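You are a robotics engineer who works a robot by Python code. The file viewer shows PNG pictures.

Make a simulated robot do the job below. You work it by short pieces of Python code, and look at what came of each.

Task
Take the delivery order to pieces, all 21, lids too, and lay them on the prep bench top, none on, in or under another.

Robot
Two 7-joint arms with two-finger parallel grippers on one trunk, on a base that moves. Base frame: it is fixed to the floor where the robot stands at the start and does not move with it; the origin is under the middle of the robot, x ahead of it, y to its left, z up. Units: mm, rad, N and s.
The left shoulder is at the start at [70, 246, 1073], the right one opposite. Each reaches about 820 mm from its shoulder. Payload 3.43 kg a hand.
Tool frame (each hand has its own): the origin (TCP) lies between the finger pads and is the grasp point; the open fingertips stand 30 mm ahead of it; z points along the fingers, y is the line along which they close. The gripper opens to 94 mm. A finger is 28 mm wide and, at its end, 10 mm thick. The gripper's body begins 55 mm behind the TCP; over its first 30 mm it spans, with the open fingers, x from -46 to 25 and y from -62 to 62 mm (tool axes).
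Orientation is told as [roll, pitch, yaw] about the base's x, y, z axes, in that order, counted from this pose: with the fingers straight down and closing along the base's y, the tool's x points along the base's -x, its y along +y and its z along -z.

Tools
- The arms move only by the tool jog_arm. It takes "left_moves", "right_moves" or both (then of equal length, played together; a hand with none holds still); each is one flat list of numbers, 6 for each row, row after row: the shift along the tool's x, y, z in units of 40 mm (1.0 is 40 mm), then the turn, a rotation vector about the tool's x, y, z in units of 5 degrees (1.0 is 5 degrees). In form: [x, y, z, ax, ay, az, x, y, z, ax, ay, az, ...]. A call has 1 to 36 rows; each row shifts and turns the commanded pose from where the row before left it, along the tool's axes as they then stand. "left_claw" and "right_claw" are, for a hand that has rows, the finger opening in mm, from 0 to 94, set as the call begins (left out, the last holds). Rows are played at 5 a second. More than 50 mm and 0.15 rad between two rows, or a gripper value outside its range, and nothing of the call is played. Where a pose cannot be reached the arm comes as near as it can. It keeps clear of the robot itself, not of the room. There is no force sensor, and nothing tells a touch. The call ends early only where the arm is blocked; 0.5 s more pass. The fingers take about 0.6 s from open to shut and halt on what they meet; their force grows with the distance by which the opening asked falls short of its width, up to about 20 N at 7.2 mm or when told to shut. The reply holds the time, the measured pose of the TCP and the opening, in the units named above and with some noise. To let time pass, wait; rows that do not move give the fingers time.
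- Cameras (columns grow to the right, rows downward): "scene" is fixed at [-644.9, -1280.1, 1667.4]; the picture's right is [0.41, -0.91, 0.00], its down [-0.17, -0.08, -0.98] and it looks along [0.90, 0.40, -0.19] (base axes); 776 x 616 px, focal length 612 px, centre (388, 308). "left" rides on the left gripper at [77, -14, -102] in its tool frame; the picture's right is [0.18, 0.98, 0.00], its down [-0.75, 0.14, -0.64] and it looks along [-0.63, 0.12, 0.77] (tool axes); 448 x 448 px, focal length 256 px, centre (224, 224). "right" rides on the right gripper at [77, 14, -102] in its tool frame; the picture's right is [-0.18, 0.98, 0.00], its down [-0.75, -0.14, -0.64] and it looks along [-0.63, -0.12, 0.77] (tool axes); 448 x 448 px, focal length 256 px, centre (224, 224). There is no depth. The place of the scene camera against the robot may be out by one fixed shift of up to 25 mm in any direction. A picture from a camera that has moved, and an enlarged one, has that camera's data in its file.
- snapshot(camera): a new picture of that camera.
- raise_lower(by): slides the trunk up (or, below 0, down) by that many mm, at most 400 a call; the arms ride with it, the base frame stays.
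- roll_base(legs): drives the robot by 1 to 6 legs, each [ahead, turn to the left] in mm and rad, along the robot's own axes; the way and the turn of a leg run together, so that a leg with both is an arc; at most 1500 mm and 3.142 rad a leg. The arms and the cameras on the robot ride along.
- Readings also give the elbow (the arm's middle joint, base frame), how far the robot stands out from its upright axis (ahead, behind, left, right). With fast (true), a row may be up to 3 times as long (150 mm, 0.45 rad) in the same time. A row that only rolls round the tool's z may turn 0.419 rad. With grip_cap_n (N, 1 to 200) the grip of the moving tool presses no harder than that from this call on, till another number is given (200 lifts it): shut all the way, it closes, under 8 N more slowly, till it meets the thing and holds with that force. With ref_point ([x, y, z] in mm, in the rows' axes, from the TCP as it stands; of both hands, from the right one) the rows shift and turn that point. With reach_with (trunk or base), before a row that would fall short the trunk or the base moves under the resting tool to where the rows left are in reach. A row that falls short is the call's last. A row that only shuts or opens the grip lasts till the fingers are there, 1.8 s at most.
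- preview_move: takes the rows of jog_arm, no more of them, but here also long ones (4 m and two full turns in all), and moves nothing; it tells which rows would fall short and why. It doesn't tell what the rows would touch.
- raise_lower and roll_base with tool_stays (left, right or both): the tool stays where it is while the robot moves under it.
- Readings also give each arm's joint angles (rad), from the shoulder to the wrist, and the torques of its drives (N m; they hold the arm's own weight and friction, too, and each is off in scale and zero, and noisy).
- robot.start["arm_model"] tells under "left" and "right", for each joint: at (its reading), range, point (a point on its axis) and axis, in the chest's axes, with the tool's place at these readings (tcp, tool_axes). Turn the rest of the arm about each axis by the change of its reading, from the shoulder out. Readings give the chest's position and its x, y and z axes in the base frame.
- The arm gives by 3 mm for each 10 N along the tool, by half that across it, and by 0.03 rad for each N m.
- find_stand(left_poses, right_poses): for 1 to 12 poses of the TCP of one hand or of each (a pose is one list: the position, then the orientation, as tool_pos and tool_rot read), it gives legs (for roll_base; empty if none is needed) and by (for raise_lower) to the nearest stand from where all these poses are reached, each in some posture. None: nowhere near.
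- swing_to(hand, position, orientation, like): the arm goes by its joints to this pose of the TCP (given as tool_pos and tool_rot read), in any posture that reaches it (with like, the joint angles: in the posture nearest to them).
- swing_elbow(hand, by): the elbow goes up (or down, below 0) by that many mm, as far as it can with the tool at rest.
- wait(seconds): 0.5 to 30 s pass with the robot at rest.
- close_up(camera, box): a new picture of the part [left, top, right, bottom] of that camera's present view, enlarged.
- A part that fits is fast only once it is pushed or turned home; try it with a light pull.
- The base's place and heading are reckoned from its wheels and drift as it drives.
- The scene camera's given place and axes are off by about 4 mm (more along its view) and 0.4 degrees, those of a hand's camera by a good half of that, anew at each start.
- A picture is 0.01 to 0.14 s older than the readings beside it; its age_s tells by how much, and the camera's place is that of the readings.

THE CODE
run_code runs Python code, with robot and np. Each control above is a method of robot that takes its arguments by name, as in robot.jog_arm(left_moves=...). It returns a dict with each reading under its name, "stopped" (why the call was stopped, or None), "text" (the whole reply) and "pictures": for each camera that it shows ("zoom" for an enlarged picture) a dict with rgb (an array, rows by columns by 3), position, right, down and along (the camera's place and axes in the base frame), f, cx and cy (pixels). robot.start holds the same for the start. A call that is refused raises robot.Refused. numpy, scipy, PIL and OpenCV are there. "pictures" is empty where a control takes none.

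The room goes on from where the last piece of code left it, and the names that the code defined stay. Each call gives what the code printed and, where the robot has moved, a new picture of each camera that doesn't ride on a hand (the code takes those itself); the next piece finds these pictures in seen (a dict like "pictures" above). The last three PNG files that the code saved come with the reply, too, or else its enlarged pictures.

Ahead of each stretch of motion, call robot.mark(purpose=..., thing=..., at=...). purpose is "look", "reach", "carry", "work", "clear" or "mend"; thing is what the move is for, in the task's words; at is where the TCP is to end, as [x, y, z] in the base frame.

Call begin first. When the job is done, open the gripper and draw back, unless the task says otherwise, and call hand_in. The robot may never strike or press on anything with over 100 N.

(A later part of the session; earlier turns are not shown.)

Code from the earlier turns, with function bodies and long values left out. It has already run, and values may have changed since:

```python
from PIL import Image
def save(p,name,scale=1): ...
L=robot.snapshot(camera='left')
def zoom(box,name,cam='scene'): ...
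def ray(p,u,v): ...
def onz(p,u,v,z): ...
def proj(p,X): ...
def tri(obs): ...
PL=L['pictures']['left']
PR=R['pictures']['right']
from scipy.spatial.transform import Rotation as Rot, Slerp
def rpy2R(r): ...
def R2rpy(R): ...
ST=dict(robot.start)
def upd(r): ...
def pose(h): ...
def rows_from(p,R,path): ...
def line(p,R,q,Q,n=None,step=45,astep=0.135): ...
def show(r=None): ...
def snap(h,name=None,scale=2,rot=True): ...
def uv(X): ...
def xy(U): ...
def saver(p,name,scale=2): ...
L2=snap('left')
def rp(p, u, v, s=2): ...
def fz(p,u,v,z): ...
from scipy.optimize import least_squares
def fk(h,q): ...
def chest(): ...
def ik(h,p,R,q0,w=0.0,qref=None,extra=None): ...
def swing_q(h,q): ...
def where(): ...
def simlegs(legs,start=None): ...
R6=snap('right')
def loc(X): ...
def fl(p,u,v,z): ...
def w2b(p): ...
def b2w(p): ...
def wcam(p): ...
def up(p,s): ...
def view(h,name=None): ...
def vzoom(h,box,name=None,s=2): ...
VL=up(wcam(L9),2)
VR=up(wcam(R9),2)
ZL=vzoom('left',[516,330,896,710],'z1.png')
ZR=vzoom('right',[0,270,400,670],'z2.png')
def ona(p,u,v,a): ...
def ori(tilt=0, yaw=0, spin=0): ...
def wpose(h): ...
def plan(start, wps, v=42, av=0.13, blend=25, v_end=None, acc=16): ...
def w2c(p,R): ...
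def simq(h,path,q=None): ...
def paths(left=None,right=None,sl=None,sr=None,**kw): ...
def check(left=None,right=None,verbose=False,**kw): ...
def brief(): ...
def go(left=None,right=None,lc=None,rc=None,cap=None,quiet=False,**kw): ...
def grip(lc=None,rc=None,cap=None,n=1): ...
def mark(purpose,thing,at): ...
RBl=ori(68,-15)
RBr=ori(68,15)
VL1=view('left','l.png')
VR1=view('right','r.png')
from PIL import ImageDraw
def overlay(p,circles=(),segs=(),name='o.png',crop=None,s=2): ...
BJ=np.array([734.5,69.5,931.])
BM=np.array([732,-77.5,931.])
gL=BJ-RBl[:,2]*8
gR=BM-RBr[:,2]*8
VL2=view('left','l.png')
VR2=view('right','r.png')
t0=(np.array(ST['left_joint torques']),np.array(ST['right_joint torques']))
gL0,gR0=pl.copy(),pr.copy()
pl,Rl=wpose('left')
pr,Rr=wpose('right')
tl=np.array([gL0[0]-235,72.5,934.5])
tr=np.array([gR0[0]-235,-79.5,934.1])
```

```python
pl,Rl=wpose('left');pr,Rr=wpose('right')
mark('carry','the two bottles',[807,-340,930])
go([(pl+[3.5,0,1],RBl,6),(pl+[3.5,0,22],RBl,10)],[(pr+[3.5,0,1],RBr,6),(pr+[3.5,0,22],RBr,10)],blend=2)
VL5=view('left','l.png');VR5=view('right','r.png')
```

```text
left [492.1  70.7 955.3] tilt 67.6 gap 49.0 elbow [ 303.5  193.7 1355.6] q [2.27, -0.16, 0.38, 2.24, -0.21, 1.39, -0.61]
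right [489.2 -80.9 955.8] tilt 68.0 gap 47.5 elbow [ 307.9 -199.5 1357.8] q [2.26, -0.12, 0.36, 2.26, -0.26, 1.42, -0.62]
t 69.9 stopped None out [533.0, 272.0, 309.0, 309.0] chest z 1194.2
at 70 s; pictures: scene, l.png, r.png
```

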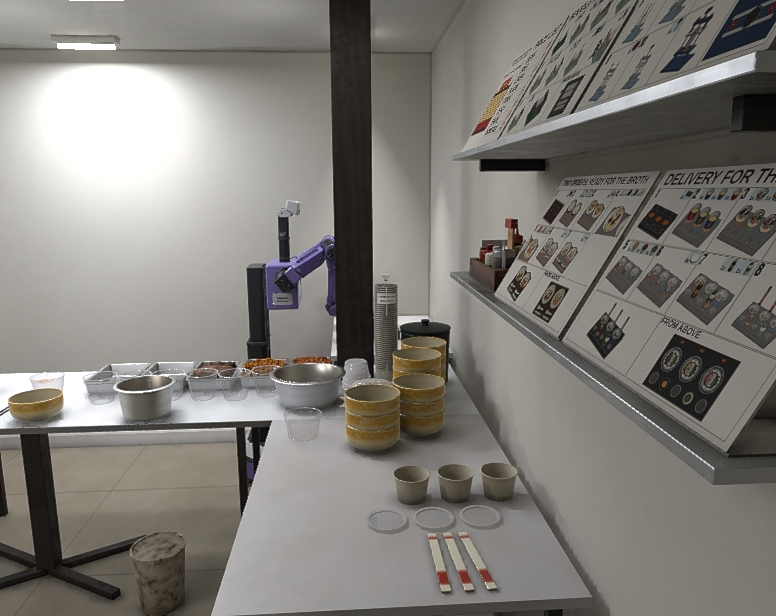

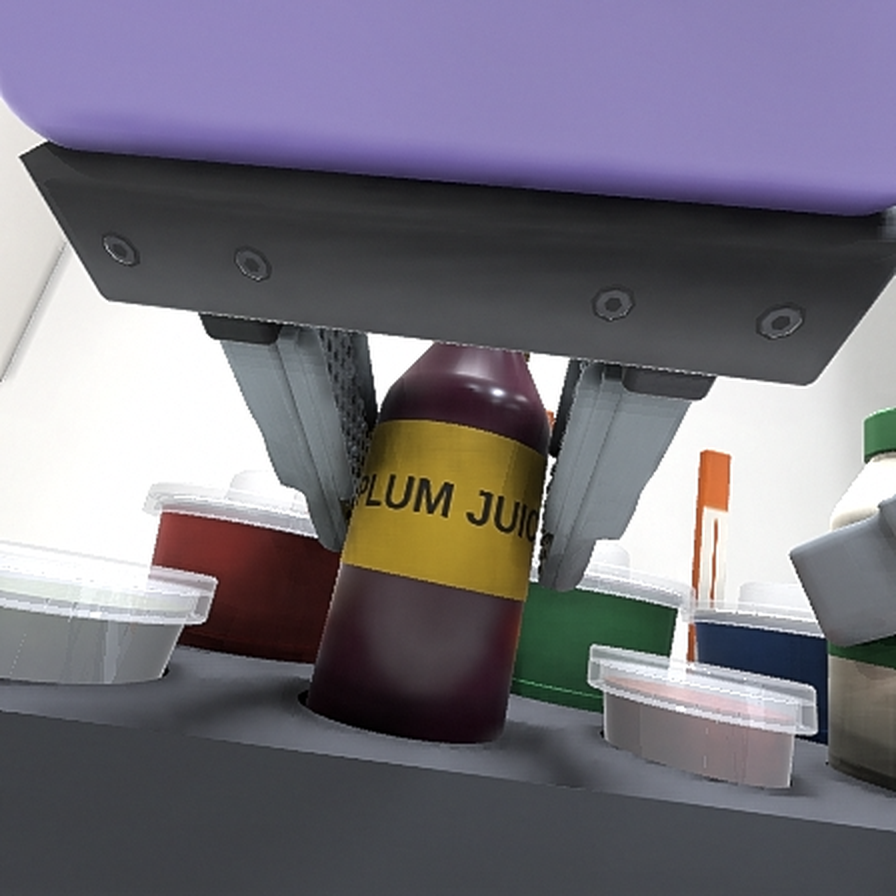

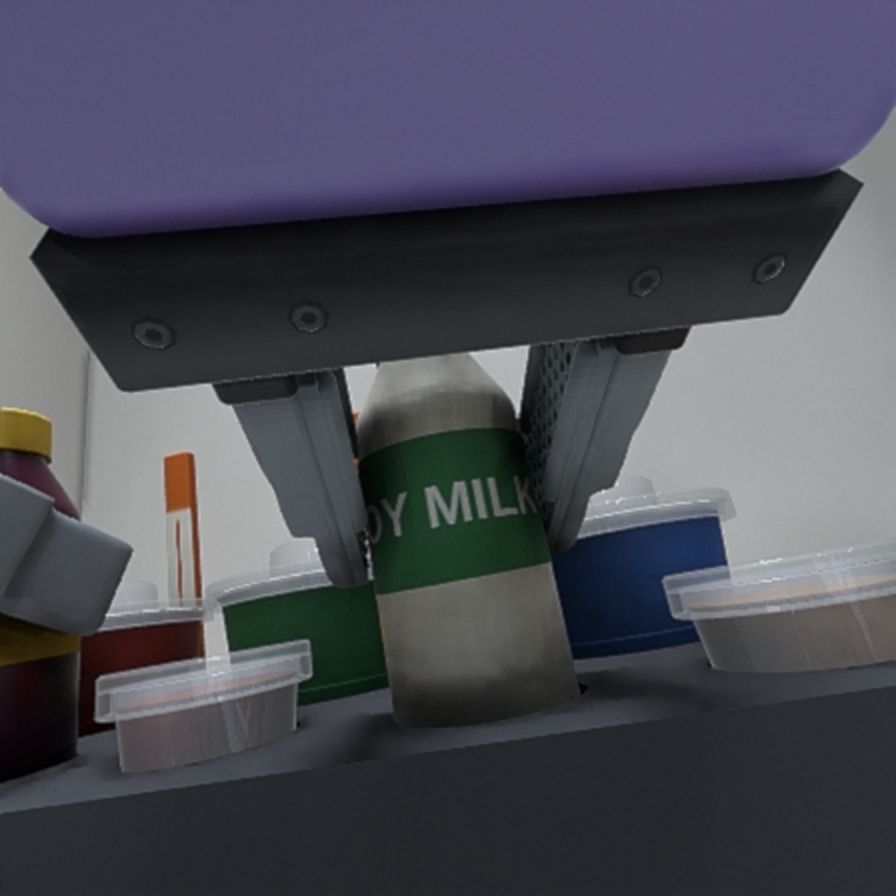

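```python
pl,Rl=wpose('left');pr,Rr=wpose('right')
RPl=ori(68,6);RPr=ori(68,-6)
wl=[(np.array([pl[0],pl[1],1030]),RBl,30),([510,290,1030],ori(68,0)),([700,355,1005],RPl),([800,368,955],RPl)]
wr=[(np.array([pr[0],pr[1],1030]),RBr,30),([510,-300,1030],ori(68,0)),([700,-365,1005],RPr),([800,-378,955],RPr)]
check(wl,wr,blend=35)
go(wl,wr,blend=35)
VL6=view('left','l.png');VR6=view('right','r.png')
```

```text
left 17 rows; err 0.0 elbow out 337 q end [1.76, 0.29, 0.17, 0.89, -0.26, 0.36, -0.19]
right 17 rows; err 0.0 elbow out 345 q end [1.74, 0.31, 0.19, 0.87, -0.3, 0.34, -0.16]
every row is in reach
left [801.2 368.3 957.9] tilt 68.0 gap 49.0 elbow [ 348.8  324.7 1219.1] q [1.77, 0.29, 0.17, 0.9, -0.26, 0.35, -0.19]
right [ 801.  -374.9  955.6] tilt 68.1 gap 47.4 elbow [ 350.6 -324.8 1212.3] q [1.75, 0.31, 0.19, 0.87, -0.32, 0.34, -0.14]
t 74.9 stopped None out [838.0, 272.0, 411.0, 419.0] chest z 1193.9
at 75 s; pictures: scene, l.png, r.png
```

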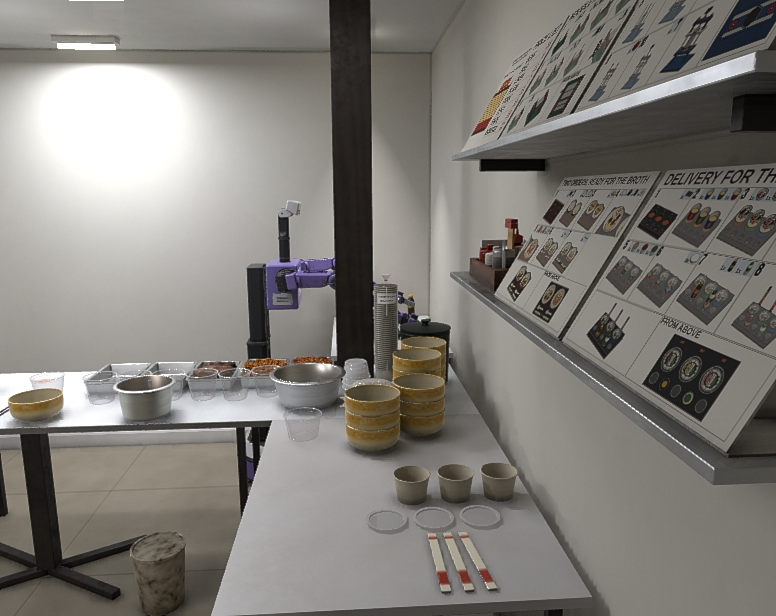

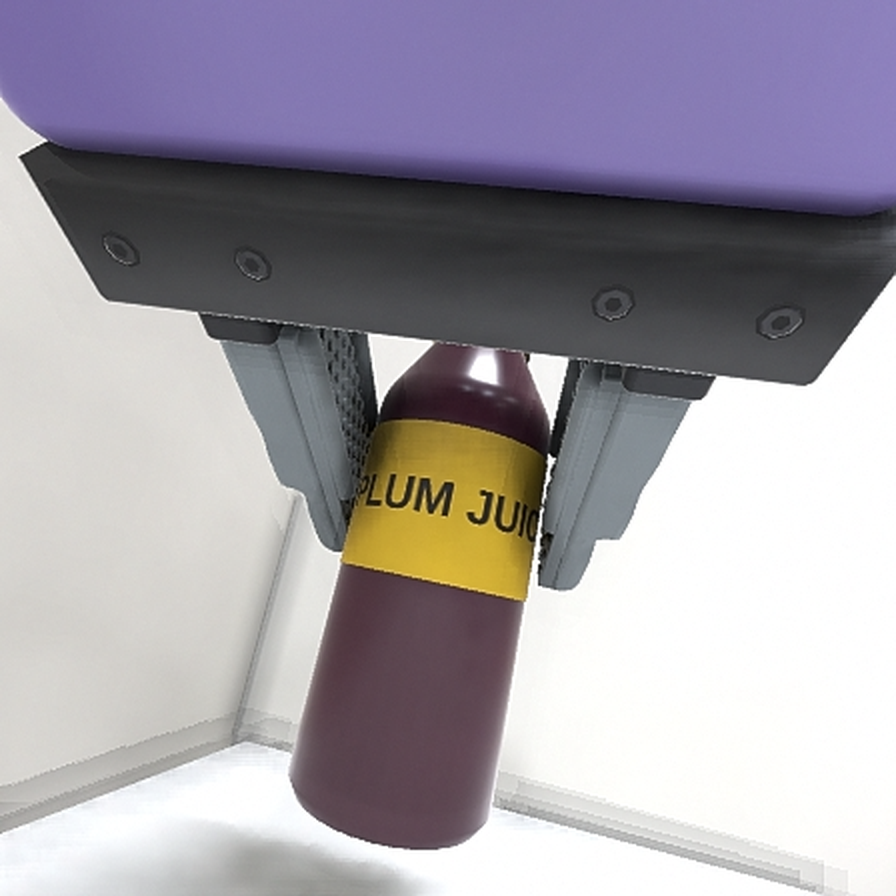

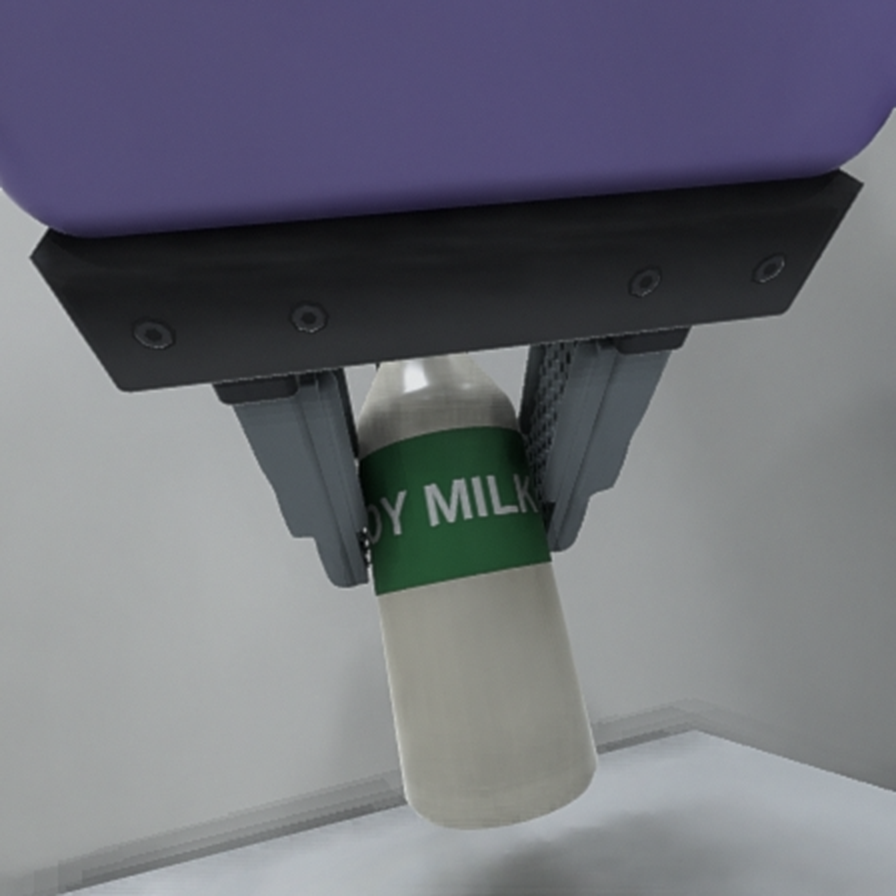

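```python
def toolcam(h):
    # nominal camera in the tool frame, for the turned, doubled picture
    p=robot.start['pictures'].get(h) or (L if h=='left' else R_first)['pictures'][h]
    return p
def cam_in_tool(p,pos,rot):
    Rt=rpy2R(rot);q={}
    q['position']=Rt.T@(np.array(p['position'])-pos)
    for k,s in(('right',-1),('down',-1),('along',1)): q[k]=s*Rt.T@np.array(p[k])
    q.update(f=p['f']*2,cx=448.,cy=448.);return q
CT={'left':cam_in_tool(PL,robot.start['left_tool_pos'],robot.start['left_tool_rot']),'right':cam_in_tool(PR,robot.start['right_tool_pos'],robot.start['right_tool_rot'])}
for h in CT: print({k:np.round(v,4).tolist() for k,v in CT[h].items()})
def tile(p,c,marks,w=70,s=4):
    im=Image.fromarray(p['rgb']).crop((int(c[0]-w),int(c[1]-w),int(c[0]+w),int(c[1]+w))).resize((2*w*s,2*w*s),Image.BICUBIC);d=ImageDraw.Draw(im)
    x0,y0=int(c[0]-w),int(c[1]-w)
    for m in marks:
        u,v=(m[0]-x0)*s,(m[1]-y0)*s;d.line([u-6,v,u+6,v],fill=(255,0,0));d.line([u,v-6,u,v+6],fill=(255,0,0))
    d.text((2,2),f'{x0},{y0}',fill=(0,255,0));return im
def montage(ims,cols,name):
    w,h=ims[0].size;M=Image.new('RGB',(w*cols,h*((len(ims)+cols-1)//cols)))
    for i,im in enumerate(ims):M.paste(im,(w*(i%cols),h*(i//cols)))
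    M.save(name)
ims=[]
for h,p,g in(('left',up(wcam(L2),2),93.7),('right',up(wcam(R6),2),93.9)):
    for sy in(1,-1):
        m=[proj(CT[h],(x,sy*g/2,30)) for x in(14,-14)];print(h,sy,m)
        ims.append(tile(p,(m[0]+m[1])/2,m))
montage(ims,2,'m.png')
```

```text
{'position': [77.186, -14.0772, -101.2], 'right': [-0.1853, -0.9826, 0.0003], 'down': [0.7528, -0.1417, 0.6428], 'along': [-0.6316, 0.1194, 0.766], 'f': 512.4, 'cx': 448.0, 'cy': 448.0}
{'position': [76.6086, 13.7283, -102.5262], 'right': [0.1847, -0.9828, -0.0006], 'down': [0.7536, 0.1414, 0.6419], 'along': [-0.6308, -0.119, 0.7668], 'f': 512.4, 'cx': 448.0, 'cy': 448.0}
left 1 [array([281. , 545.6]), array([315. , 469.9])]
left -1 [array([613. , 603.5]), array([611.3, 515.6])]
right 1 [array([282.5, 607.1]), array([284.3, 519.1])]
right -1 [array([613.8, 549.2]), array([580.2, 473.3])]
at 75 s; pictures: m.png
```

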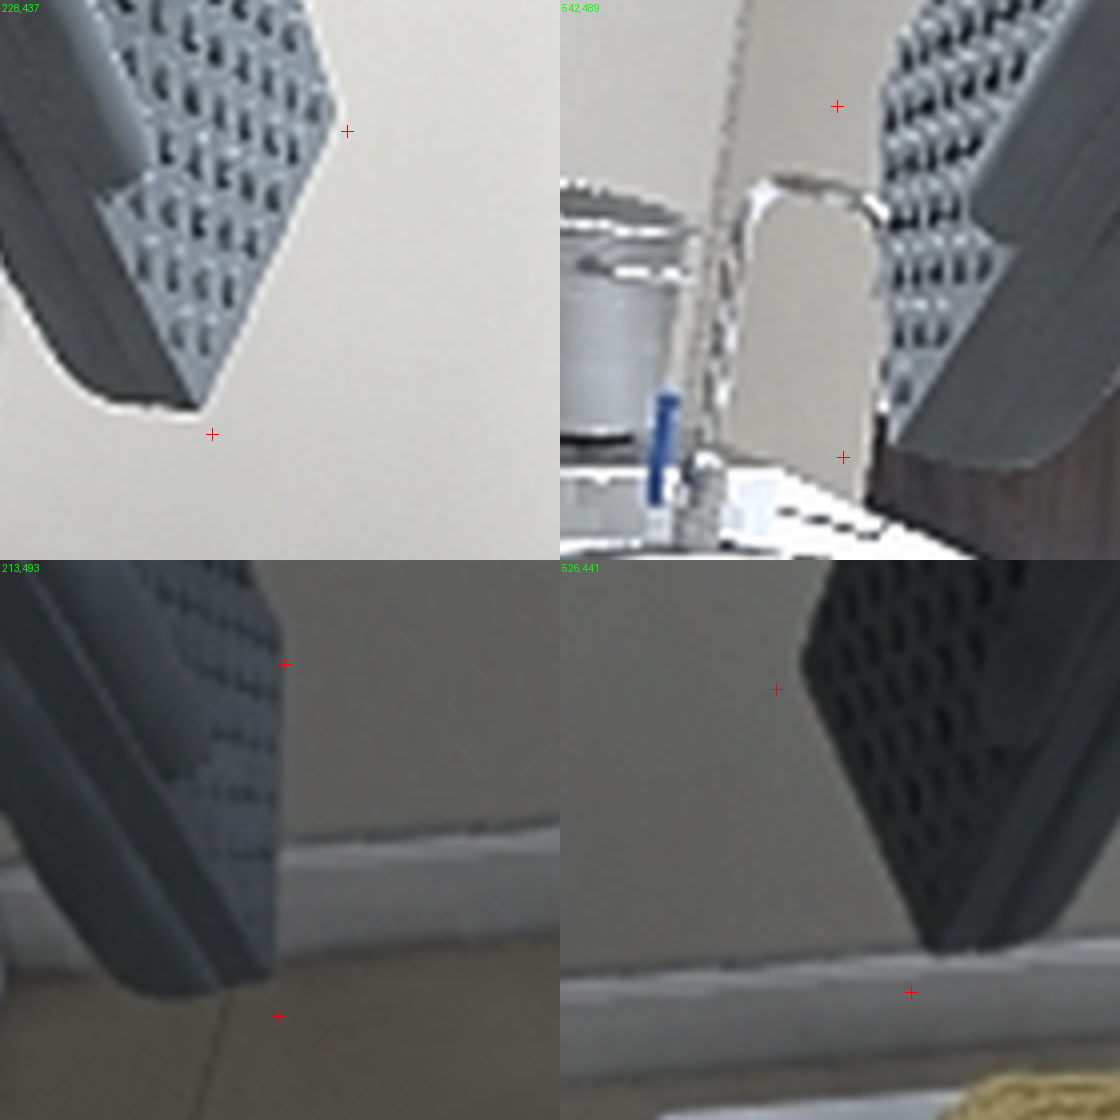

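```python
def corr(p,c):
    M=np.array([p['right'],p['down'],p['along']]).T
    M2=M@Rot.from_rotvec(np.array(c[3:6])/1000).as_matrix()
    q=dict(p);q['position']=np.array(p['position'])+M@np.array(c[:3]);q['right'],q['down'],q['along']=M2.T;return q
for h,s in(('left',-1),('right',1)): CT[h]['position']=np.array([77,14*s,-102.])
tips={'left':[(1,1,278,539.8),(-1,1,313,465),(1,-1,624.8,600),(-1,-1,622.5,512)],'right':[(1,1,281,597.5),(-1,1,284,511),(1,-1,618.3,539.3),(-1,-1,585.8,466)]}
scr={'left':[(120,248),(252,264),(613,303),(780,321)],'right':[(153,333),(308,317),(645,281),(769,267)]}
cor={'left':[(106,299),(812,385)],'right':[(125,391),(789,313)]}
SP=[[('left',ZL,50,445),('left',VL1,21,729)],[('right',ZR,832,567),('right',VR1,855,724)],
 [('left',VL1,357,452),('right',ZR,57,58)],[('left',VL1,380,454),('left',VL2,371,339),('right',ZR,106,57),('right',VR2,203,427)],
 [('left',VL1,514,486),('right',VR1,364,486),('left',VL2,535,383),('right',VR2,344,387)],
 [('right',VR1,542,448),('left',VL2,735,429)],
 [('left',VL1,455,536),('right',VR1,125,595),('right',ZR,13,340)],[('left',VL1,779,601),('right',VR1,435,532)]]
EDGE=[('left',ZL,240,460),('left',ZL,880,507),('right',ZR,10,612),('right',ZR,660,574),('left',VL1,21,729),('left',VL1,893,855),('right',VR1,3,835),('right',VR1,855,724),('left',VL2,2,549),('left',VL2,893,707),('right',VR2,2,698),('right',VR2,893,541)]
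X0=[tri([o[1:] for o in s])[0] for s in SP]
def res(x):
    C={'left':x[:6],'right':x[6:12]};r=list(x[[0,1,2,6,7,8]]/2.3)+list(x[[3,4,5,9,10,11]]/4.5)
    tx,tz,dg,sx,sz,y1,y2,cx,cz,cy,ea,ek,ez=x[12:25];r+=[(tx-13.8)/.5,(tz-29.5)/.7,dg/.7,(cx-25)/2,(cz+55)/2]
    for h in C:
        c=corr(CT[h],C[h])
        for a,b,u,v in tips[h]: r+=list((proj(c,(a*tx,b*(46.9+dg),tz))-[u,v])/1.2)
        for y,o in zip((y2,y1,-y1,-y2),scr[h]): r+=list((proj(c,(sx,y,sz))-o)/1.2)
        for y,o in zip((cy,-cy),cor[h]): r+=list((proj(c,(cx,y,cz))-o)/2.5)
    for i,s in enumerate(SP):
        for h,p,u,v in s: r+=list((proj(corr(p,C[h]),x[25+3*i:28+3*i])-[u,v])/(2.2*p['f']/512))
    for h,p,u,v in EDGE:
        o,d=ray(corr(p,C[h]),u,v);n=np.cross(d,[ek,1,0]);n/=np.linalg.norm(n);r.append((np.array([ea,0,ez])-o)@n/0.9)
    return np.array(r)
x0=np.r_[np.zeros(12),14,30,0,25,-63,20,40,25,-55,48,702,0,897,np.concatenate(X0)]
s=least_squares(res,x0);x=s.x
print(np.round(x[:12],1),np.round(x[12:25],3).tolist());print(x[25:].reshape(-1,3));print(np.round(s.fun,1))
CC={'left':x[:6].copy(),'right':x[6:12].copy()}
```

```text
[-1.6  2.1  2.7  1.1  2.2 -3.   0.4  1.5 -1.5  0.7 -6.4 -3.2] [13.839, 29.351, 1.116, 25.473, -65.325, 21.449, 39.07, 24.975, -56.851, 46.501, 696.169, 0.013, 898.396]
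[[ 698.1  186.3  898.3]
 [ 692.6 -190.4  899.4]
 [ 891.   124.  1046.5]
 [ 893.   107.6 1047.9]
 [ 889.5    3.3 1046.9]
 [ 886.  -135.  1046.7]
 [ 735.1   70.4  977.6]
 [ 730.6  -77.7  977.8]]
[-0.7  0.9  1.2  0.2  0.6 -0.7  0.2  0.5 -0.7  0.2 -1.4 -0.7  0.1 -0.2  1.6 -0.  -0.9  0.3 -0.1 -0.1 -0.6  0.5  0.5 -0.1  0.4  0.1  0.9 -0.  -0.5 -0.1 -0.2
  0.3  0.  -1.  -0.1 -0.8  0.   0.8 -1.   0.4 -0.   0.4  0.5 -0.1  0.1  0.4  0.3 -0.2 -0.2 -0.2 -0.4  0.3  0.1 -1.   0.3 -1.3 -0.1 -0.2  0.3  0.1 -0.1 -0.6
 -0.9  0.2  0.2 -0.2 -0.6  0.4  0.5 -0.5  0.3  0.4  1.2 -0.6 -0.3 -0.1 -1.1  0.3 -0.7 -0.1  0.9  0.  -0.7  0.4  0.6 -0.  -0.   0.   0.   0.5  0.   1.4  0.9
 -2.5 -0.4  0.1 -0.6  0.1  0.6 -0.1 -0.9  0.3  0.3  0.3  1.9 -0.8 -0.8  0.1 -0.2 -0.2  0.1]
at 75 s; pictures: none, as the robot has not moved
```

```python
def view(h,name=None):
    q=corr(up(wcam(robot.snapshot(camera=h)['pictures'][h]),2),CC[h])
    if name: save(q,name)
    return q
def vzoom(h,box,name=None,s=2):
    l,t,r,b=[x/2 for x in box]
    z=robot.close_up(camera=h,box=[int(448-r),int(448-b),int(448-l),int(448-t)])['pictures']['zoom']
    q=corr(up(wcam(z),s),CC[h])
    if name: save(q,name)
    return q
cl=lambda p:corr(p,CC['left']);cr=lambda p:corr(p,CC['right'])
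print('carrier foot',ona(cl(ZL),35,566,696),ona(cr(ZR),843,676,690.5))
print('bench corner R',tri([(cr(VR6),693,729),(cr(VR1),893,684)])[0] if 0 else '', 'back edge')
def edge_fit(obs):
    def f(x):
        r=[]
        for p,u,v in obs:
            o,d=ray(p,u,v);n=np.cross(d,[x[1],1,0]);n/=np.linalg.norm(n);r.append((np.array([x[0],0,x[2]])-o)@n)
        return r
    s=least_squares(f,[925,0,850]);return np.round(s.x,3).tolist(),s.fun
print(edge_fit([(cl(VL),320,445),(cl(VL),520,455),(cr(VR),390,454),(cr(VR),585,446),(cl(VL6),243,741),(cl(VL6),500,810),(cl(VL6),800,890),(cr(VR6),693,729),(cr(VR6),400,803),(cr(VR6),70,890)]))
def cyl_fit(p,sides,bottom,c0,r=24.3):
    def f(x):
        c=x[:3];ax=np.array([x[3],x[4],1]);ax/=np.linalg.norm(ax);out=[]
        for u,v in sides:
            o,d=ray(p,u,v);n=np.cross(d,ax);n/=np.linalg.norm(n);out.append(abs((c-o)@n)-r)
        for u,v in bottom:
            o,d=ray(p,u,v);X=o+d*((c-o)@ax)/(d@ax);out.append((np.linalg.norm(X-c)-(r-1.5))*0.4)
        return out
    s=least_squares(f,np.r_[c0,0,0]);return s.x[:3],np.degrees(s.x[3:]),s.fun
print(cyl_fit(cl(VL6),[(375,428),(341,560),(290,775),(547,455),(526,600),(490,815)],[(330,830),(400,848),(450,848)],[808,369,880]))
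print(cyl_fit(cr(VR6),[(359,465),(376,595),(406,797),(524,435),(552,562),(597,765)],[(440,826),(480,829),(550,814)],[808,-376,880]))
print(onz(cl(VL6),243,741,850),onz(cl(VL6),5,832,850),onz(cr(VR6),693,729,850),onz(cr(VR6),893,792,850))
```

```text
carrier foot [696.  187.5 853.3] [ 690.5 -192.3  853.9]
bench corner R  back edge
([916.194, 0.004, 853.841], array([ 1.4, -0.8, -1.5,  0.9, -0.6, -0.1,  0.2,  0.3, -0.2,  0.5]))
(array([821.8, 373.4, 879. ]), array([-3.3, -2.1]), array([-0.2,  0.3, -0.1, -0.2,  0.3, -0.1,  0.2, -0.2,  0. ]))
(array([ 825.6, -378.4,  878.2]), array([-4.2,  1. ]), array([-0.1,  0.2, -0.1,  0. , -0. ,  0. ,  0. , -0.1,  0. ]))
[933.4 471.  850. ] [819.1 471.3 850. ] [ 926.8 -494.5  850. ] [ 828.7 -492.5  850. ]
at 75 s; pictures: none, as the robot has not moved
```

```python
ZB=853.5
RPl=ori(65.5,6);RPr=ori(65,-6)
go([([803,368,930.0],RPl,12)],[([803,-376,929.0],RPr,12)],v_end=4)
mark('clear','the two bottles',[700,-365,1000])
grip(lc=68,rc=68)
VL7=view('left','l.png');VR7=view('right','r.png')
```

```text
left [802.7 367.3 930.3] tilt 65.7 gap 49.0 elbow [ 351.3  319.1 1195.1] q [1.68, 0.27, 0.18, 0.81, -0.22, 0.3, -0.17]
right [ 802.4 -375.4  927.8] tilt 65.1 gap 47.4 elbow [ 349.5 -322.4 1189.8] q [1.66, 0.3, 0.22, 0.76, -0.31, 0.25, -0.11]
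t 76.1 stopped None out [840.0, 272.0, 410.0, 419.0] chest z 1193.1
gaps 67.9 68.1 None
at 78 s; pictures: scene, l.png, r.png
```

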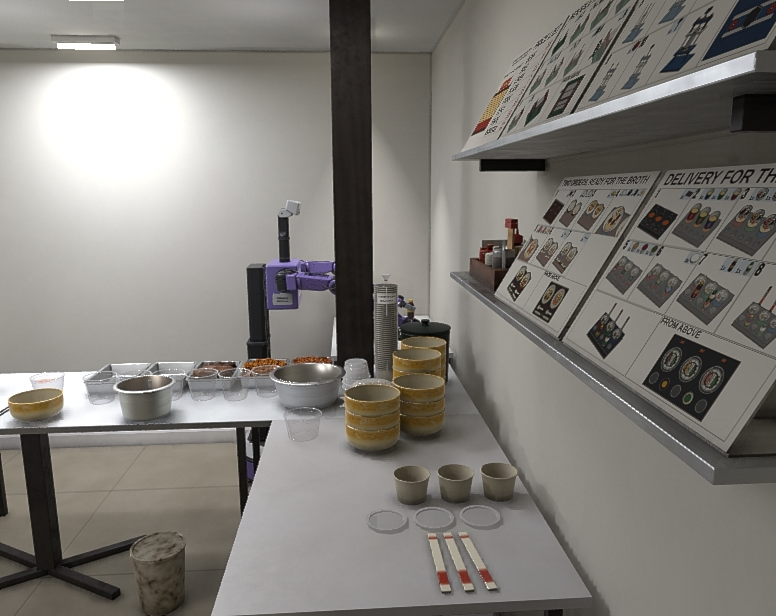

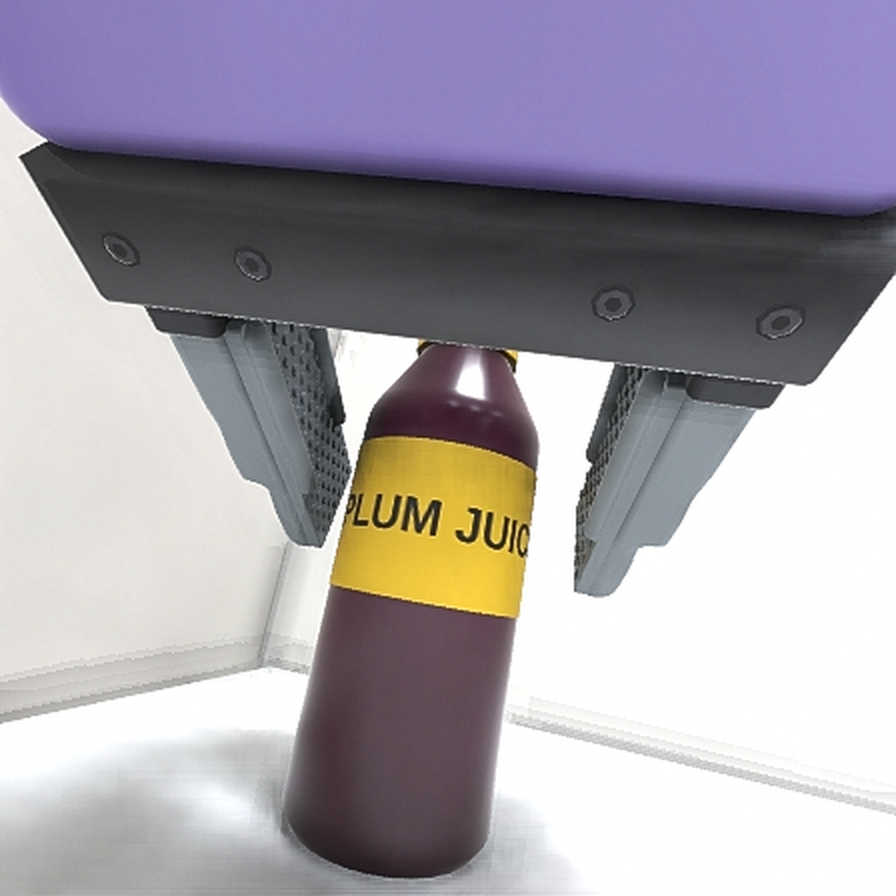

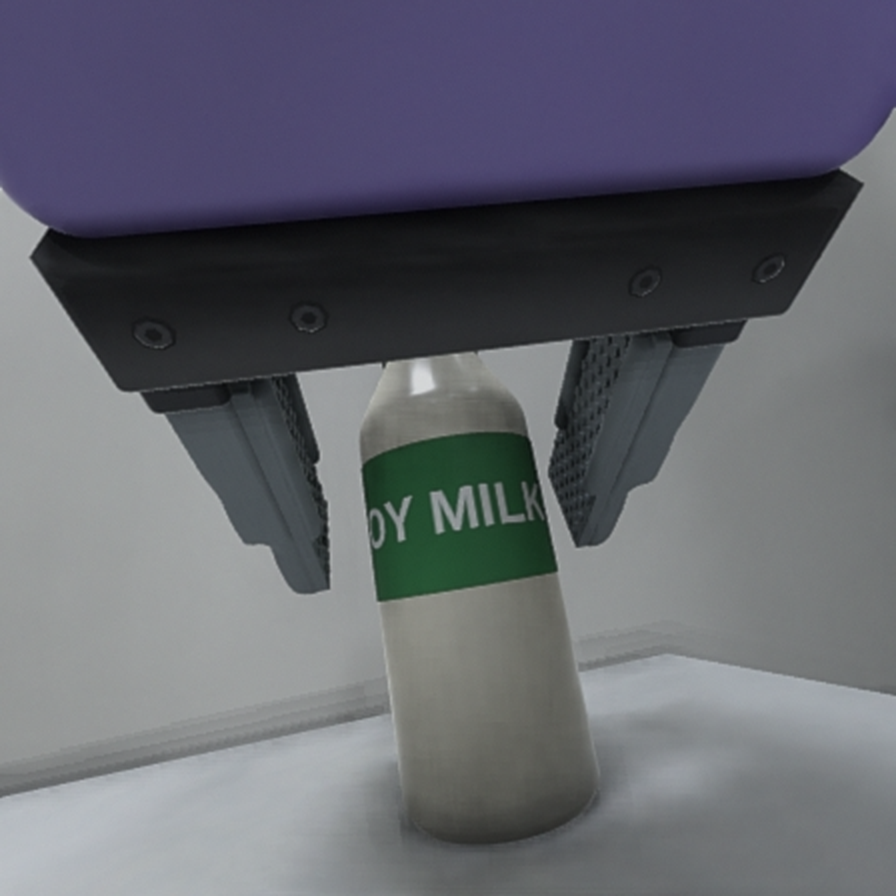

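```python
pl,Rl=wpose('left');pr,Rr=wpose('right')
RCl=ori(70,0);RCr=ori(70,0)
wl=[(pl-Rl[:,2]*70+[0,0,15],Rl),([600,290,1050],RCl),([555,125,1055],RCl)]
wr=[(pr-Rr[:,2]*70+[0,0,15],Rr),([600,-300,1050],RCr),([552,-135,1055],RCr)]
check(wl,wr,blend=40)
mark('reach','the outer two chopsticks',[625,-128,1035])
go(wl,wr,blend=40)
VL8=view('left','l.png');VR8=view('right','r.png')
```

```text
left 12 rows; err 0.0 elbow out 328 q end [2.57, -0.12, 0.35, 2.2, 0.18, 1.08, -0.56]
right 12 rows; err 0.0 elbow out 335 q end [2.58, -0.09, 0.32, 2.23, 0.13, 1.08, -0.54]
every row is in reach
left [ 554.5  124.3 1053.5] tilt 69.8 gap 67.9 elbow [ 248.4  207.9 1417.2] q [2.56, -0.1, 0.36, 2.2, 0.18, 1.09, -0.58]
right [ 552.2 -137.2 1055.5] tilt 70.0 gap 68.1 elbow [ 246.8 -213.2 1422.4] q [2.58, -0.08, 0.33, 2.22, 0.13, 1.08, -0.55]
t 80.6 stopped None out [588.0, 272.0, 309.0, 309.0] chest z 1193.3
at 81 s; pictures: scene, l.png, r.png
```

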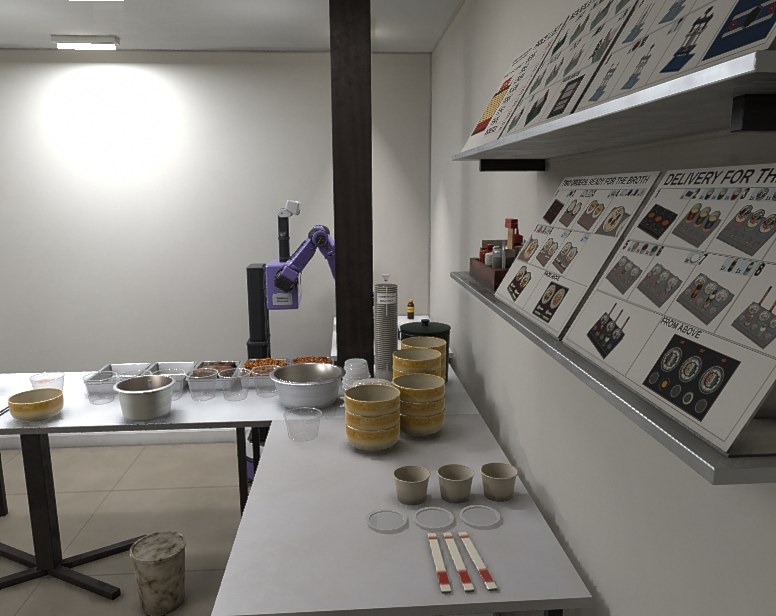

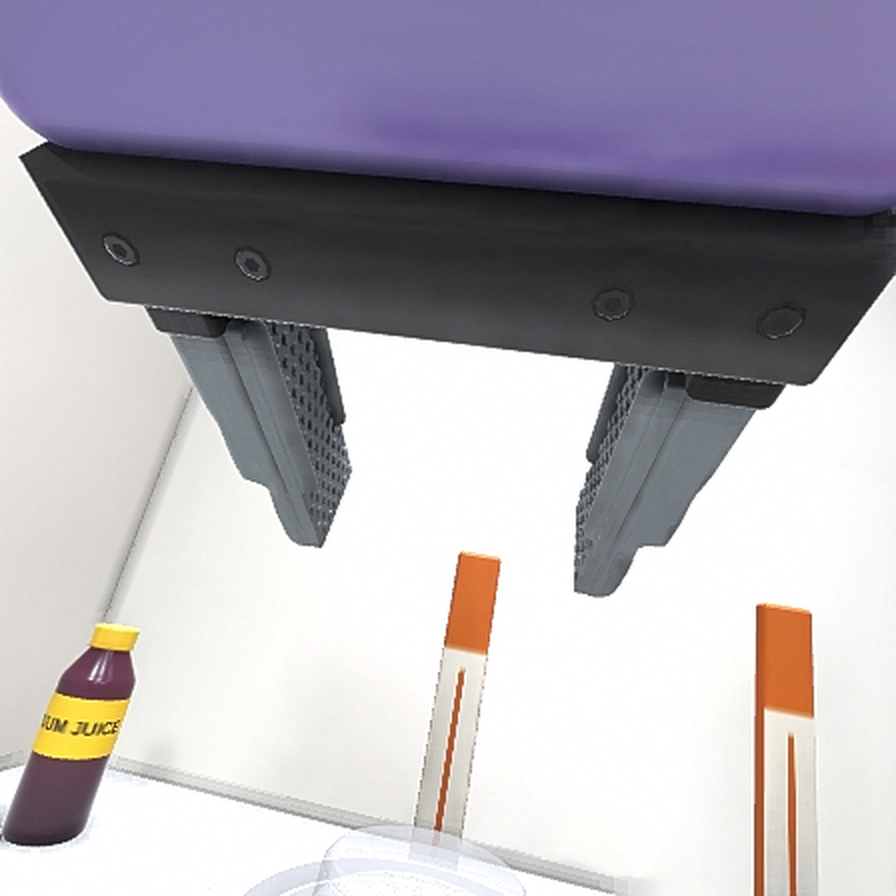

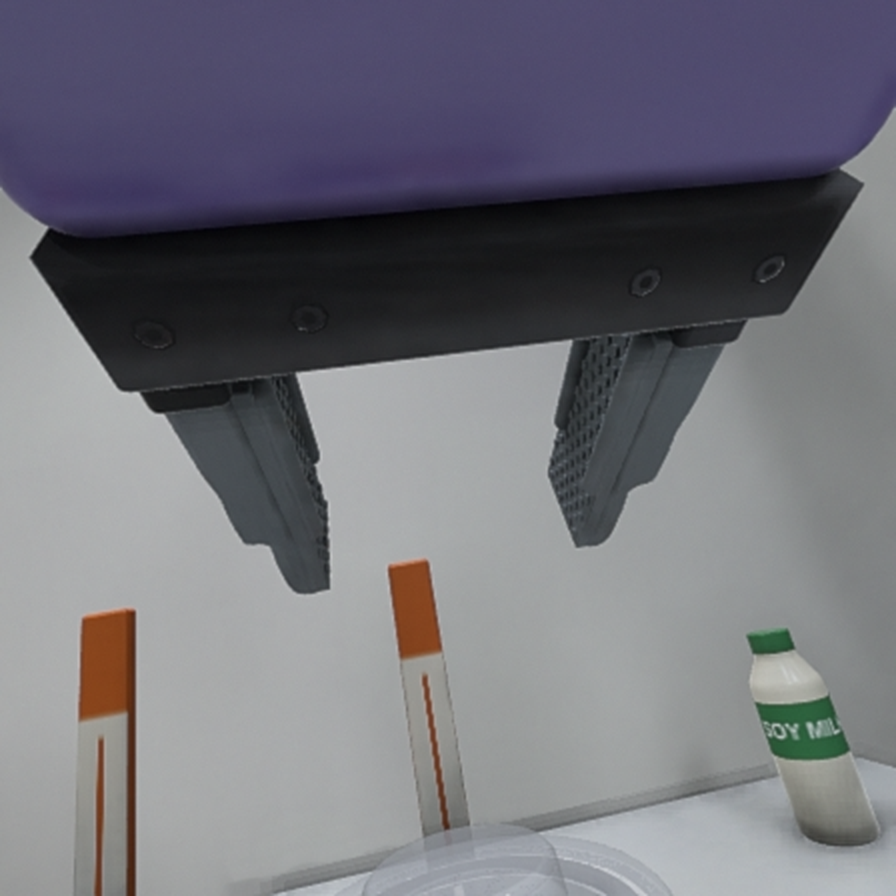

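```python
print('mid TL',tri([(VL8,762,603),(VR8,82,615)]));print('mid TR',tri([(VL8,811,610),(VR8,129,609)]))
print('mid band L',tri([(VL8,764,709),(VR8,80,721)]),'R',tri([(VL8,814,717),(VR8,128,712)]))
print('mid line top',tri([(VL8,791,732),(VR8,101,736)]))
for a in(650,655,660):
    print(a,'L',[ona(VL8,u,v,a) for u,v in[(460,552),(500,558),(446,648),(486,654),(461,668),(437,830)]])
    print(a,'R',[ona(VR8,u,v,a) for u,v in[(388,566),(427,560),(401,659),(441,652),(424,674),(445,828)]])
VL7c,VR7c=VL7,VR7
print('juice label corner',tri([(VL7,364,441),(VL8,56,694)]))
def cyl2(obs_s,obs_b,c0,r0=23.6):
    def f(x):
        c=x[:3];r=x[3];out=[]
        for p,u,v in obs_s:
            o,d=ray(p,u,v);n=np.cross(d,[0,0,1]);n/=np.linalg.norm(n);out.append(abs((c-o)@n)-r)
        for p,u,v in obs_b:
            X=onz(p,u,v,c[2]);o,d=ray(p,u,v);out.append((np.linalg.norm(X-c)-(r-1.5))*abs(d[2]))
        return out
    s=least_squares(f,np.r_[c0,r0]);return s.x,s.fun
print(cyl2([(VL7,364,441),(VL7,330,583),(VL7,282,810),(VL7,536,468),(VL7,518,617),(VL7,489,845),(VL8,56,694),(VL8,33,750),(VL8,3,832),(VL8,128,703),(VL8,110,757),(VL8,83,832)],[(VL7,400,877),(VL7,340,864),(VL8,38,845)],[812,368,851]))
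print(cyl2([(VR7,362,466),(VR7,378,601),(VR7,402,810),(VR7,528,436),(VR7,557,572),(VR7,598,785),(VR8,757,703),(VR8,777,758),(VR8,800,830),(VR8,832,698),(VR8,851,751),(VR8,880,835)],[(VR7,480,843),(VR7,540,833),(VR8,850,845)],[812,-376,851]))
```

```text
mid TL (array([ 651. ,    6.9, 1047.1]), [array([ 0.2, -3.6]), array([0.1, 3.5])])
mid TR (array([ 650.7,  -10.7, 1047. ]), [array([ 0.1, -2.1]), array([0.1, 1.9])])
mid band L (array([ 652.8,    6.4, 1009.2]), [array([-0.1, -3.1]), array([-0.2,  3. ])]) R (array([ 652.6,  -10.7, 1009.5]), [array([-0.1, -2.3]), array([-0.1,  2.2])])
mid line top (array([ 651.6,   -2. , 1003.1]), [array([-0.1, -2.3]), array([-0.2,  2.2])])
650 L [array([ 650. ,  125.8, 1045.6]), array([ 650. ,  109.2, 1045.9]), array([ 650. ,  124.9, 1008.2]), array([ 650. ,  109.3, 1008.8]), array([ 650. ,  118. , 1002.1]), array([650. , 117.6, 949.3])]
650 R [array([ 650. , -114.1, 1047.7]), array([ 650. , -130.6, 1047.5]), array([ 650. , -114.4, 1010.9]), array([ 650. , -130.5, 1010.8]), array([ 650. , -122.6, 1004. ]), array([ 650. , -122.2,  952.4])]
655 L [array([ 655. ,  126.1, 1046.3]), array([ 655. ,  109.1, 1046.6]), array([ 655. ,  125.3, 1008. ]), array([ 655. ,  109.3, 1008.6]), array([ 655. ,  118.2, 1001.8]), array([655. , 117.7, 947.7])]
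655 R [array([ 655. , -113.9, 1048.3]), array([ 655. , -130.9, 1048.1]), array([ 655. , -114.3, 1010.8]), array([ 655. , -130.7, 1010.6]), array([ 655. , -122.6, 1003.6]), array([ 655. , -122.2,  950.9])]
660 L [array([ 660. ,  126.4, 1047. ]), array([ 660. ,  109.1, 1047.4]), array([ 660. ,  125.6, 1007.9]), array([ 660. ,  109.2, 1008.5]), array([ 660. ,  118.3, 1001.6]), array([660. , 117.9, 946.2])]
660 R [array([ 660. , -113.8, 1049. ]), array([ 660. , -131.1, 1048.8]), array([ 660. , -114.1, 1010.6]), array([ 660. , -130.9, 1010.4]), array([ 660. , -122.6, 1003.3]), array([ 660. , -122.2,  949.4])]
juice label corner (array([793.8, 385. , 930.8]), [array([3.7, 3.5]), array([-1.5, -1.1])])
(array([810.3, 368.7, 851.6,  22.1]), array([ 0.3,  0.7, -0.1, -0.2,  0.2,  0.4, -0.2,  0.3, -0.9, -0.3,  0.2, -0.3, -0.1, -0.1,  0.2]))
(array([ 813.8, -376.5,  851.5,   22.6]), array([ 0.1,  0.1,  0.3,  0.5,  0.6, -0.1,  0.2, -0.7,  0.1,  0.6, -0.1, -1.7,  0.9,  1. , -1.8]))
at 81 s; pictures: none, as the robot has not moved
```

```python
go([([629.5,117.7,1024],RCl,25)],[([629.5,-122.4,1024],RCr,25)],lc=36,rc=36)
grip(lc=0,rc=0)
VL9=view('left','l.png');VR9=view('right','r.png')
RDl=ori(-20,90);RDr=ori(-20,-90)
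wl=[([629.5,117.7,1135],RCl,30),([430,195,1060],ori(0,55)),([338,195,930],RDl)]
wr=[([629.5,-122.4,1135],RCr,30),([430,-205,1060],ori(0,-55)),([338,-205,930],RDr)]
check(wl,wr,blend=35,verbose=True)
```

```text
left [ 628.8  117.7 1023.9] tilt 70.3 gap 36.0 elbow [ 294.8  207.1 1373.5] q [2.34, -0.12, 0.3, 1.89, 0.18, 0.99, -0.59]
right [ 628.4 -121.6 1024.1] tilt 69.9 gap 36.3 elbow [ 292.7 -199.3 1378.2] q [2.35, -0.12, 0.29, 1.9, 0.16, 0.97, -0.57]
t 82.1 stopped None out [662.0, 272.0, 309.0, 309.0] chest z 1193.4
gaps 16.9 17.3 None
left 23 rows; err 0.0 elbow out 425 q end [2.59, 0.68, 0.12, 2.41, 2.1, 0.43, -1.02]
    [2.4, -0.11, 0.31, 1.91, 0.21, 0.95, -0.61] 0.0 [285.2 205.6 191.6]
    [2.47, -0.09, 0.32, 1.93, 0.27, 0.89, -0.63] 0.0 [269.8 211.  208.5]
    [2.55, -0.07, 0.34, 1.94, 0.34, 0.82, -0.66] 0.0 [253.5 215.5 223.7]
    [2.62, -0.06, 0.34, 1.95, 0.42, 0.75, -0.7] 0.0 [238.4 218.1 235.6]
    [2.67, -0.06, 0.35, 1.97, 0.57, 0.68, -0.74] 0.0 [224.7 217.8 244.8]
    [2.72, -0.07, 0.35, 1.99, 0.79, 0.61, -0.81] 0.0 [212.8 215.7 251.8]
    [2.76, -0.06, 0.36, 2.01, 1.04, 0.56, -0.94] 0.0 [203.5 218.  257.1]
    [2.77, -0.01, 0.39, 2.03, 1.28, 0.57, -1.12] 0.0 [199.8 232.1 260.1]
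    [2.77, 0.06, 0.42, 2.04, 1.46, 0.64, -1.29] 0.0 [199.8 252.8 260.4]
    [2.77, 0.14, 0.45, 2.05, 1.59, 0.72, -1.42] 0.0 [200.7 273.2 258.6]
    [2.76, 0.2, 0.46, 2.05, 1.69, 0.79, -1.52] 0.0 [201.7 291.7 255.5]
    [2.75, 0.26, 0.48, 2.06, 1.78, 0.87, -1.59] 0.0 [202.6 308.6 251.5]
    [2.74, 0.32, 0.48, 2.06, 1.86, 0.94, -1.64] 0.0 [203.2 324.3 246.7]
    [2.73, 0.37, 0.48, 2.07, 1.92, 1.01, -1.68] 0.0 [203.5 339.1 241.3]
    [2.72, 0.43, 0.47, 2.07, 1.98, 1.07, -1.71] 0.0 [203.5 353.5 235.3]
    [2.71, 0.48, 0.45, 2.08, 2.03, 1.12, -1.73] 0.0 [203.1 367.5 228.7]
    [2.71, 0.52, 0.43, 2.12, 2.07, 1.1, -1.68] 0.0 [202.6 380.7 221.4]
    [2.7, 0.57, 0.38, 2.18, 2.08, 1.01, -1.55] 0.0 [202.6 392.6 213.8]
    [2.68, 0.61, 0.33, 2.25, 2.09, 0.89, -1.42] 0.0 [202.9 403.4 205.7]
    [2.66, 0.64, 0.27, 2.31, 2.1, 0.76, -1.29] 0.0 [204.1 412.8 197.4]
    [2.64, 0.66, 0.21, 2.36, 2.1, 0.62, -1.16] 0.0 [206.8 420.  189.2]
    [2.61, 0.68, 0.15, 2.4, 2.1, 0.5, -1.07] 0.0 [210.7 423.8 182.7]
    [2.59, 0.68, 0.12, 2.41, 2.1, 0.43, -1.02] 0.0 [213.6 425.1 179.1]
right 23 rows; err 0.0 elbow out 430 q end [2.62, 0.69, 0.07, 2.41, 2.15, 0.44, -1.11]
    [2.41, -0.1, 0.29, 1.91, 0.19, 0.93, -0.58] 0.0 [ 283.7 -209.6  194. ]
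    [2.48, -0.08, 0.31, 1.93, 0.25, 0.87, -0.61] 0.0 [ 268.  -214.   210.7]
    [2.56, -0.07, 0.32, 1.95, 0.31, 0.8, -0.64] 0.0 [ 251.4 -217.4  225.7]
    [2.63, -0.06, 0.32, 1.96, 0.4, 0.73, -0.66] 0.0 [ 236.2 -219.   237.3]
    [2.69, -0.07, 0.33, 1.98, 0.55, 0.66, -0.7] 0.0 [ 222.  -217.5  246.5]
    [2.74, -0.08, 0.33, 2.0, 0.77, 0.57, -0.76] 0.0 [ 209.3 -213.   253.3]
    [2.78, -0.09, 0.32, 2.02, 1.04, 0.5, -0.88] 0.0 [ 198.4 -211.1  258.8]
    [2.79, -0.04, 0.35, 2.04, 1.3, 0.51, -1.1] 0.0 [ 194.2 -225.1  262.3]
    [2.79, 0.05, 0.38, 2.05, 1.49, 0.58, -1.3] 0.0 [ 194.7 -249.   262.9]
    [2.79, 0.13, 0.41, 2.06, 1.63, 0.67, -1.44] 0.0 [ 195.8 -271.6  261.2]
    [2.78, 0.2, 0.43, 2.06, 1.73, 0.76, -1.54] 0.0 [ 196.8 -291.5  258. ]
    [2.77, 0.26, 0.44, 2.07, 1.81, 0.84, -1.62] 0.0 [ 197.5 -309.2  253.9]
    [2.76, 0.32, 0.44, 2.07, 1.89, 0.91, -1.67] 0.0 [ 197.9 -325.4  249.2]
    [2.76, 0.37, 0.44, 2.07, 1.95, 0.98, -1.72] 0.0 [ 198.  -340.5  243.8]
    [2.75, 0.43, 0.42, 2.08, 2.01, 1.05, -1.75] 0.0 [ 197.8 -354.8  237.9]
    [2.74, 0.48, 0.41, 2.09, 2.06, 1.1, -1.78] 0.0 [ 197.2 -368.7  231.4]
    [2.73, 0.52, 0.38, 2.12, 2.09, 1.09, -1.73] 0.0 [ 196.6 -381.7  224.4]
    [2.72, 0.57, 0.33, 2.18, 2.11, 0.99, -1.6] 0.0 [ 196.4 -393.5  216.9]
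    [2.71, 0.61, 0.28, 2.25, 2.12, 0.88, -1.48] 0.0 [ 196.6 -404.4  208.9]
    [2.7, 0.64, 0.22, 2.3, 2.13, 0.76, -1.36] 0.0 [ 197.7 -414.1  200.6]
    [2.67, 0.67, 0.15, 2.36, 2.14, 0.62, -1.24] 0.0 [ 200.2 -422.1  191.9]
    [2.64, 0.68, 0.1, 2.39, 2.15, 0.51, -1.16] 0.0 [ 203.7 -427.2  184.6]
    [2.62, 0.69, 0.07, 2.41, 2.15, 0.44, -1.11] 0.0 [ 206.2 -429.6  180.3]
every row is in reach
at 83 s; pictures: scene, l.png, r.png
```

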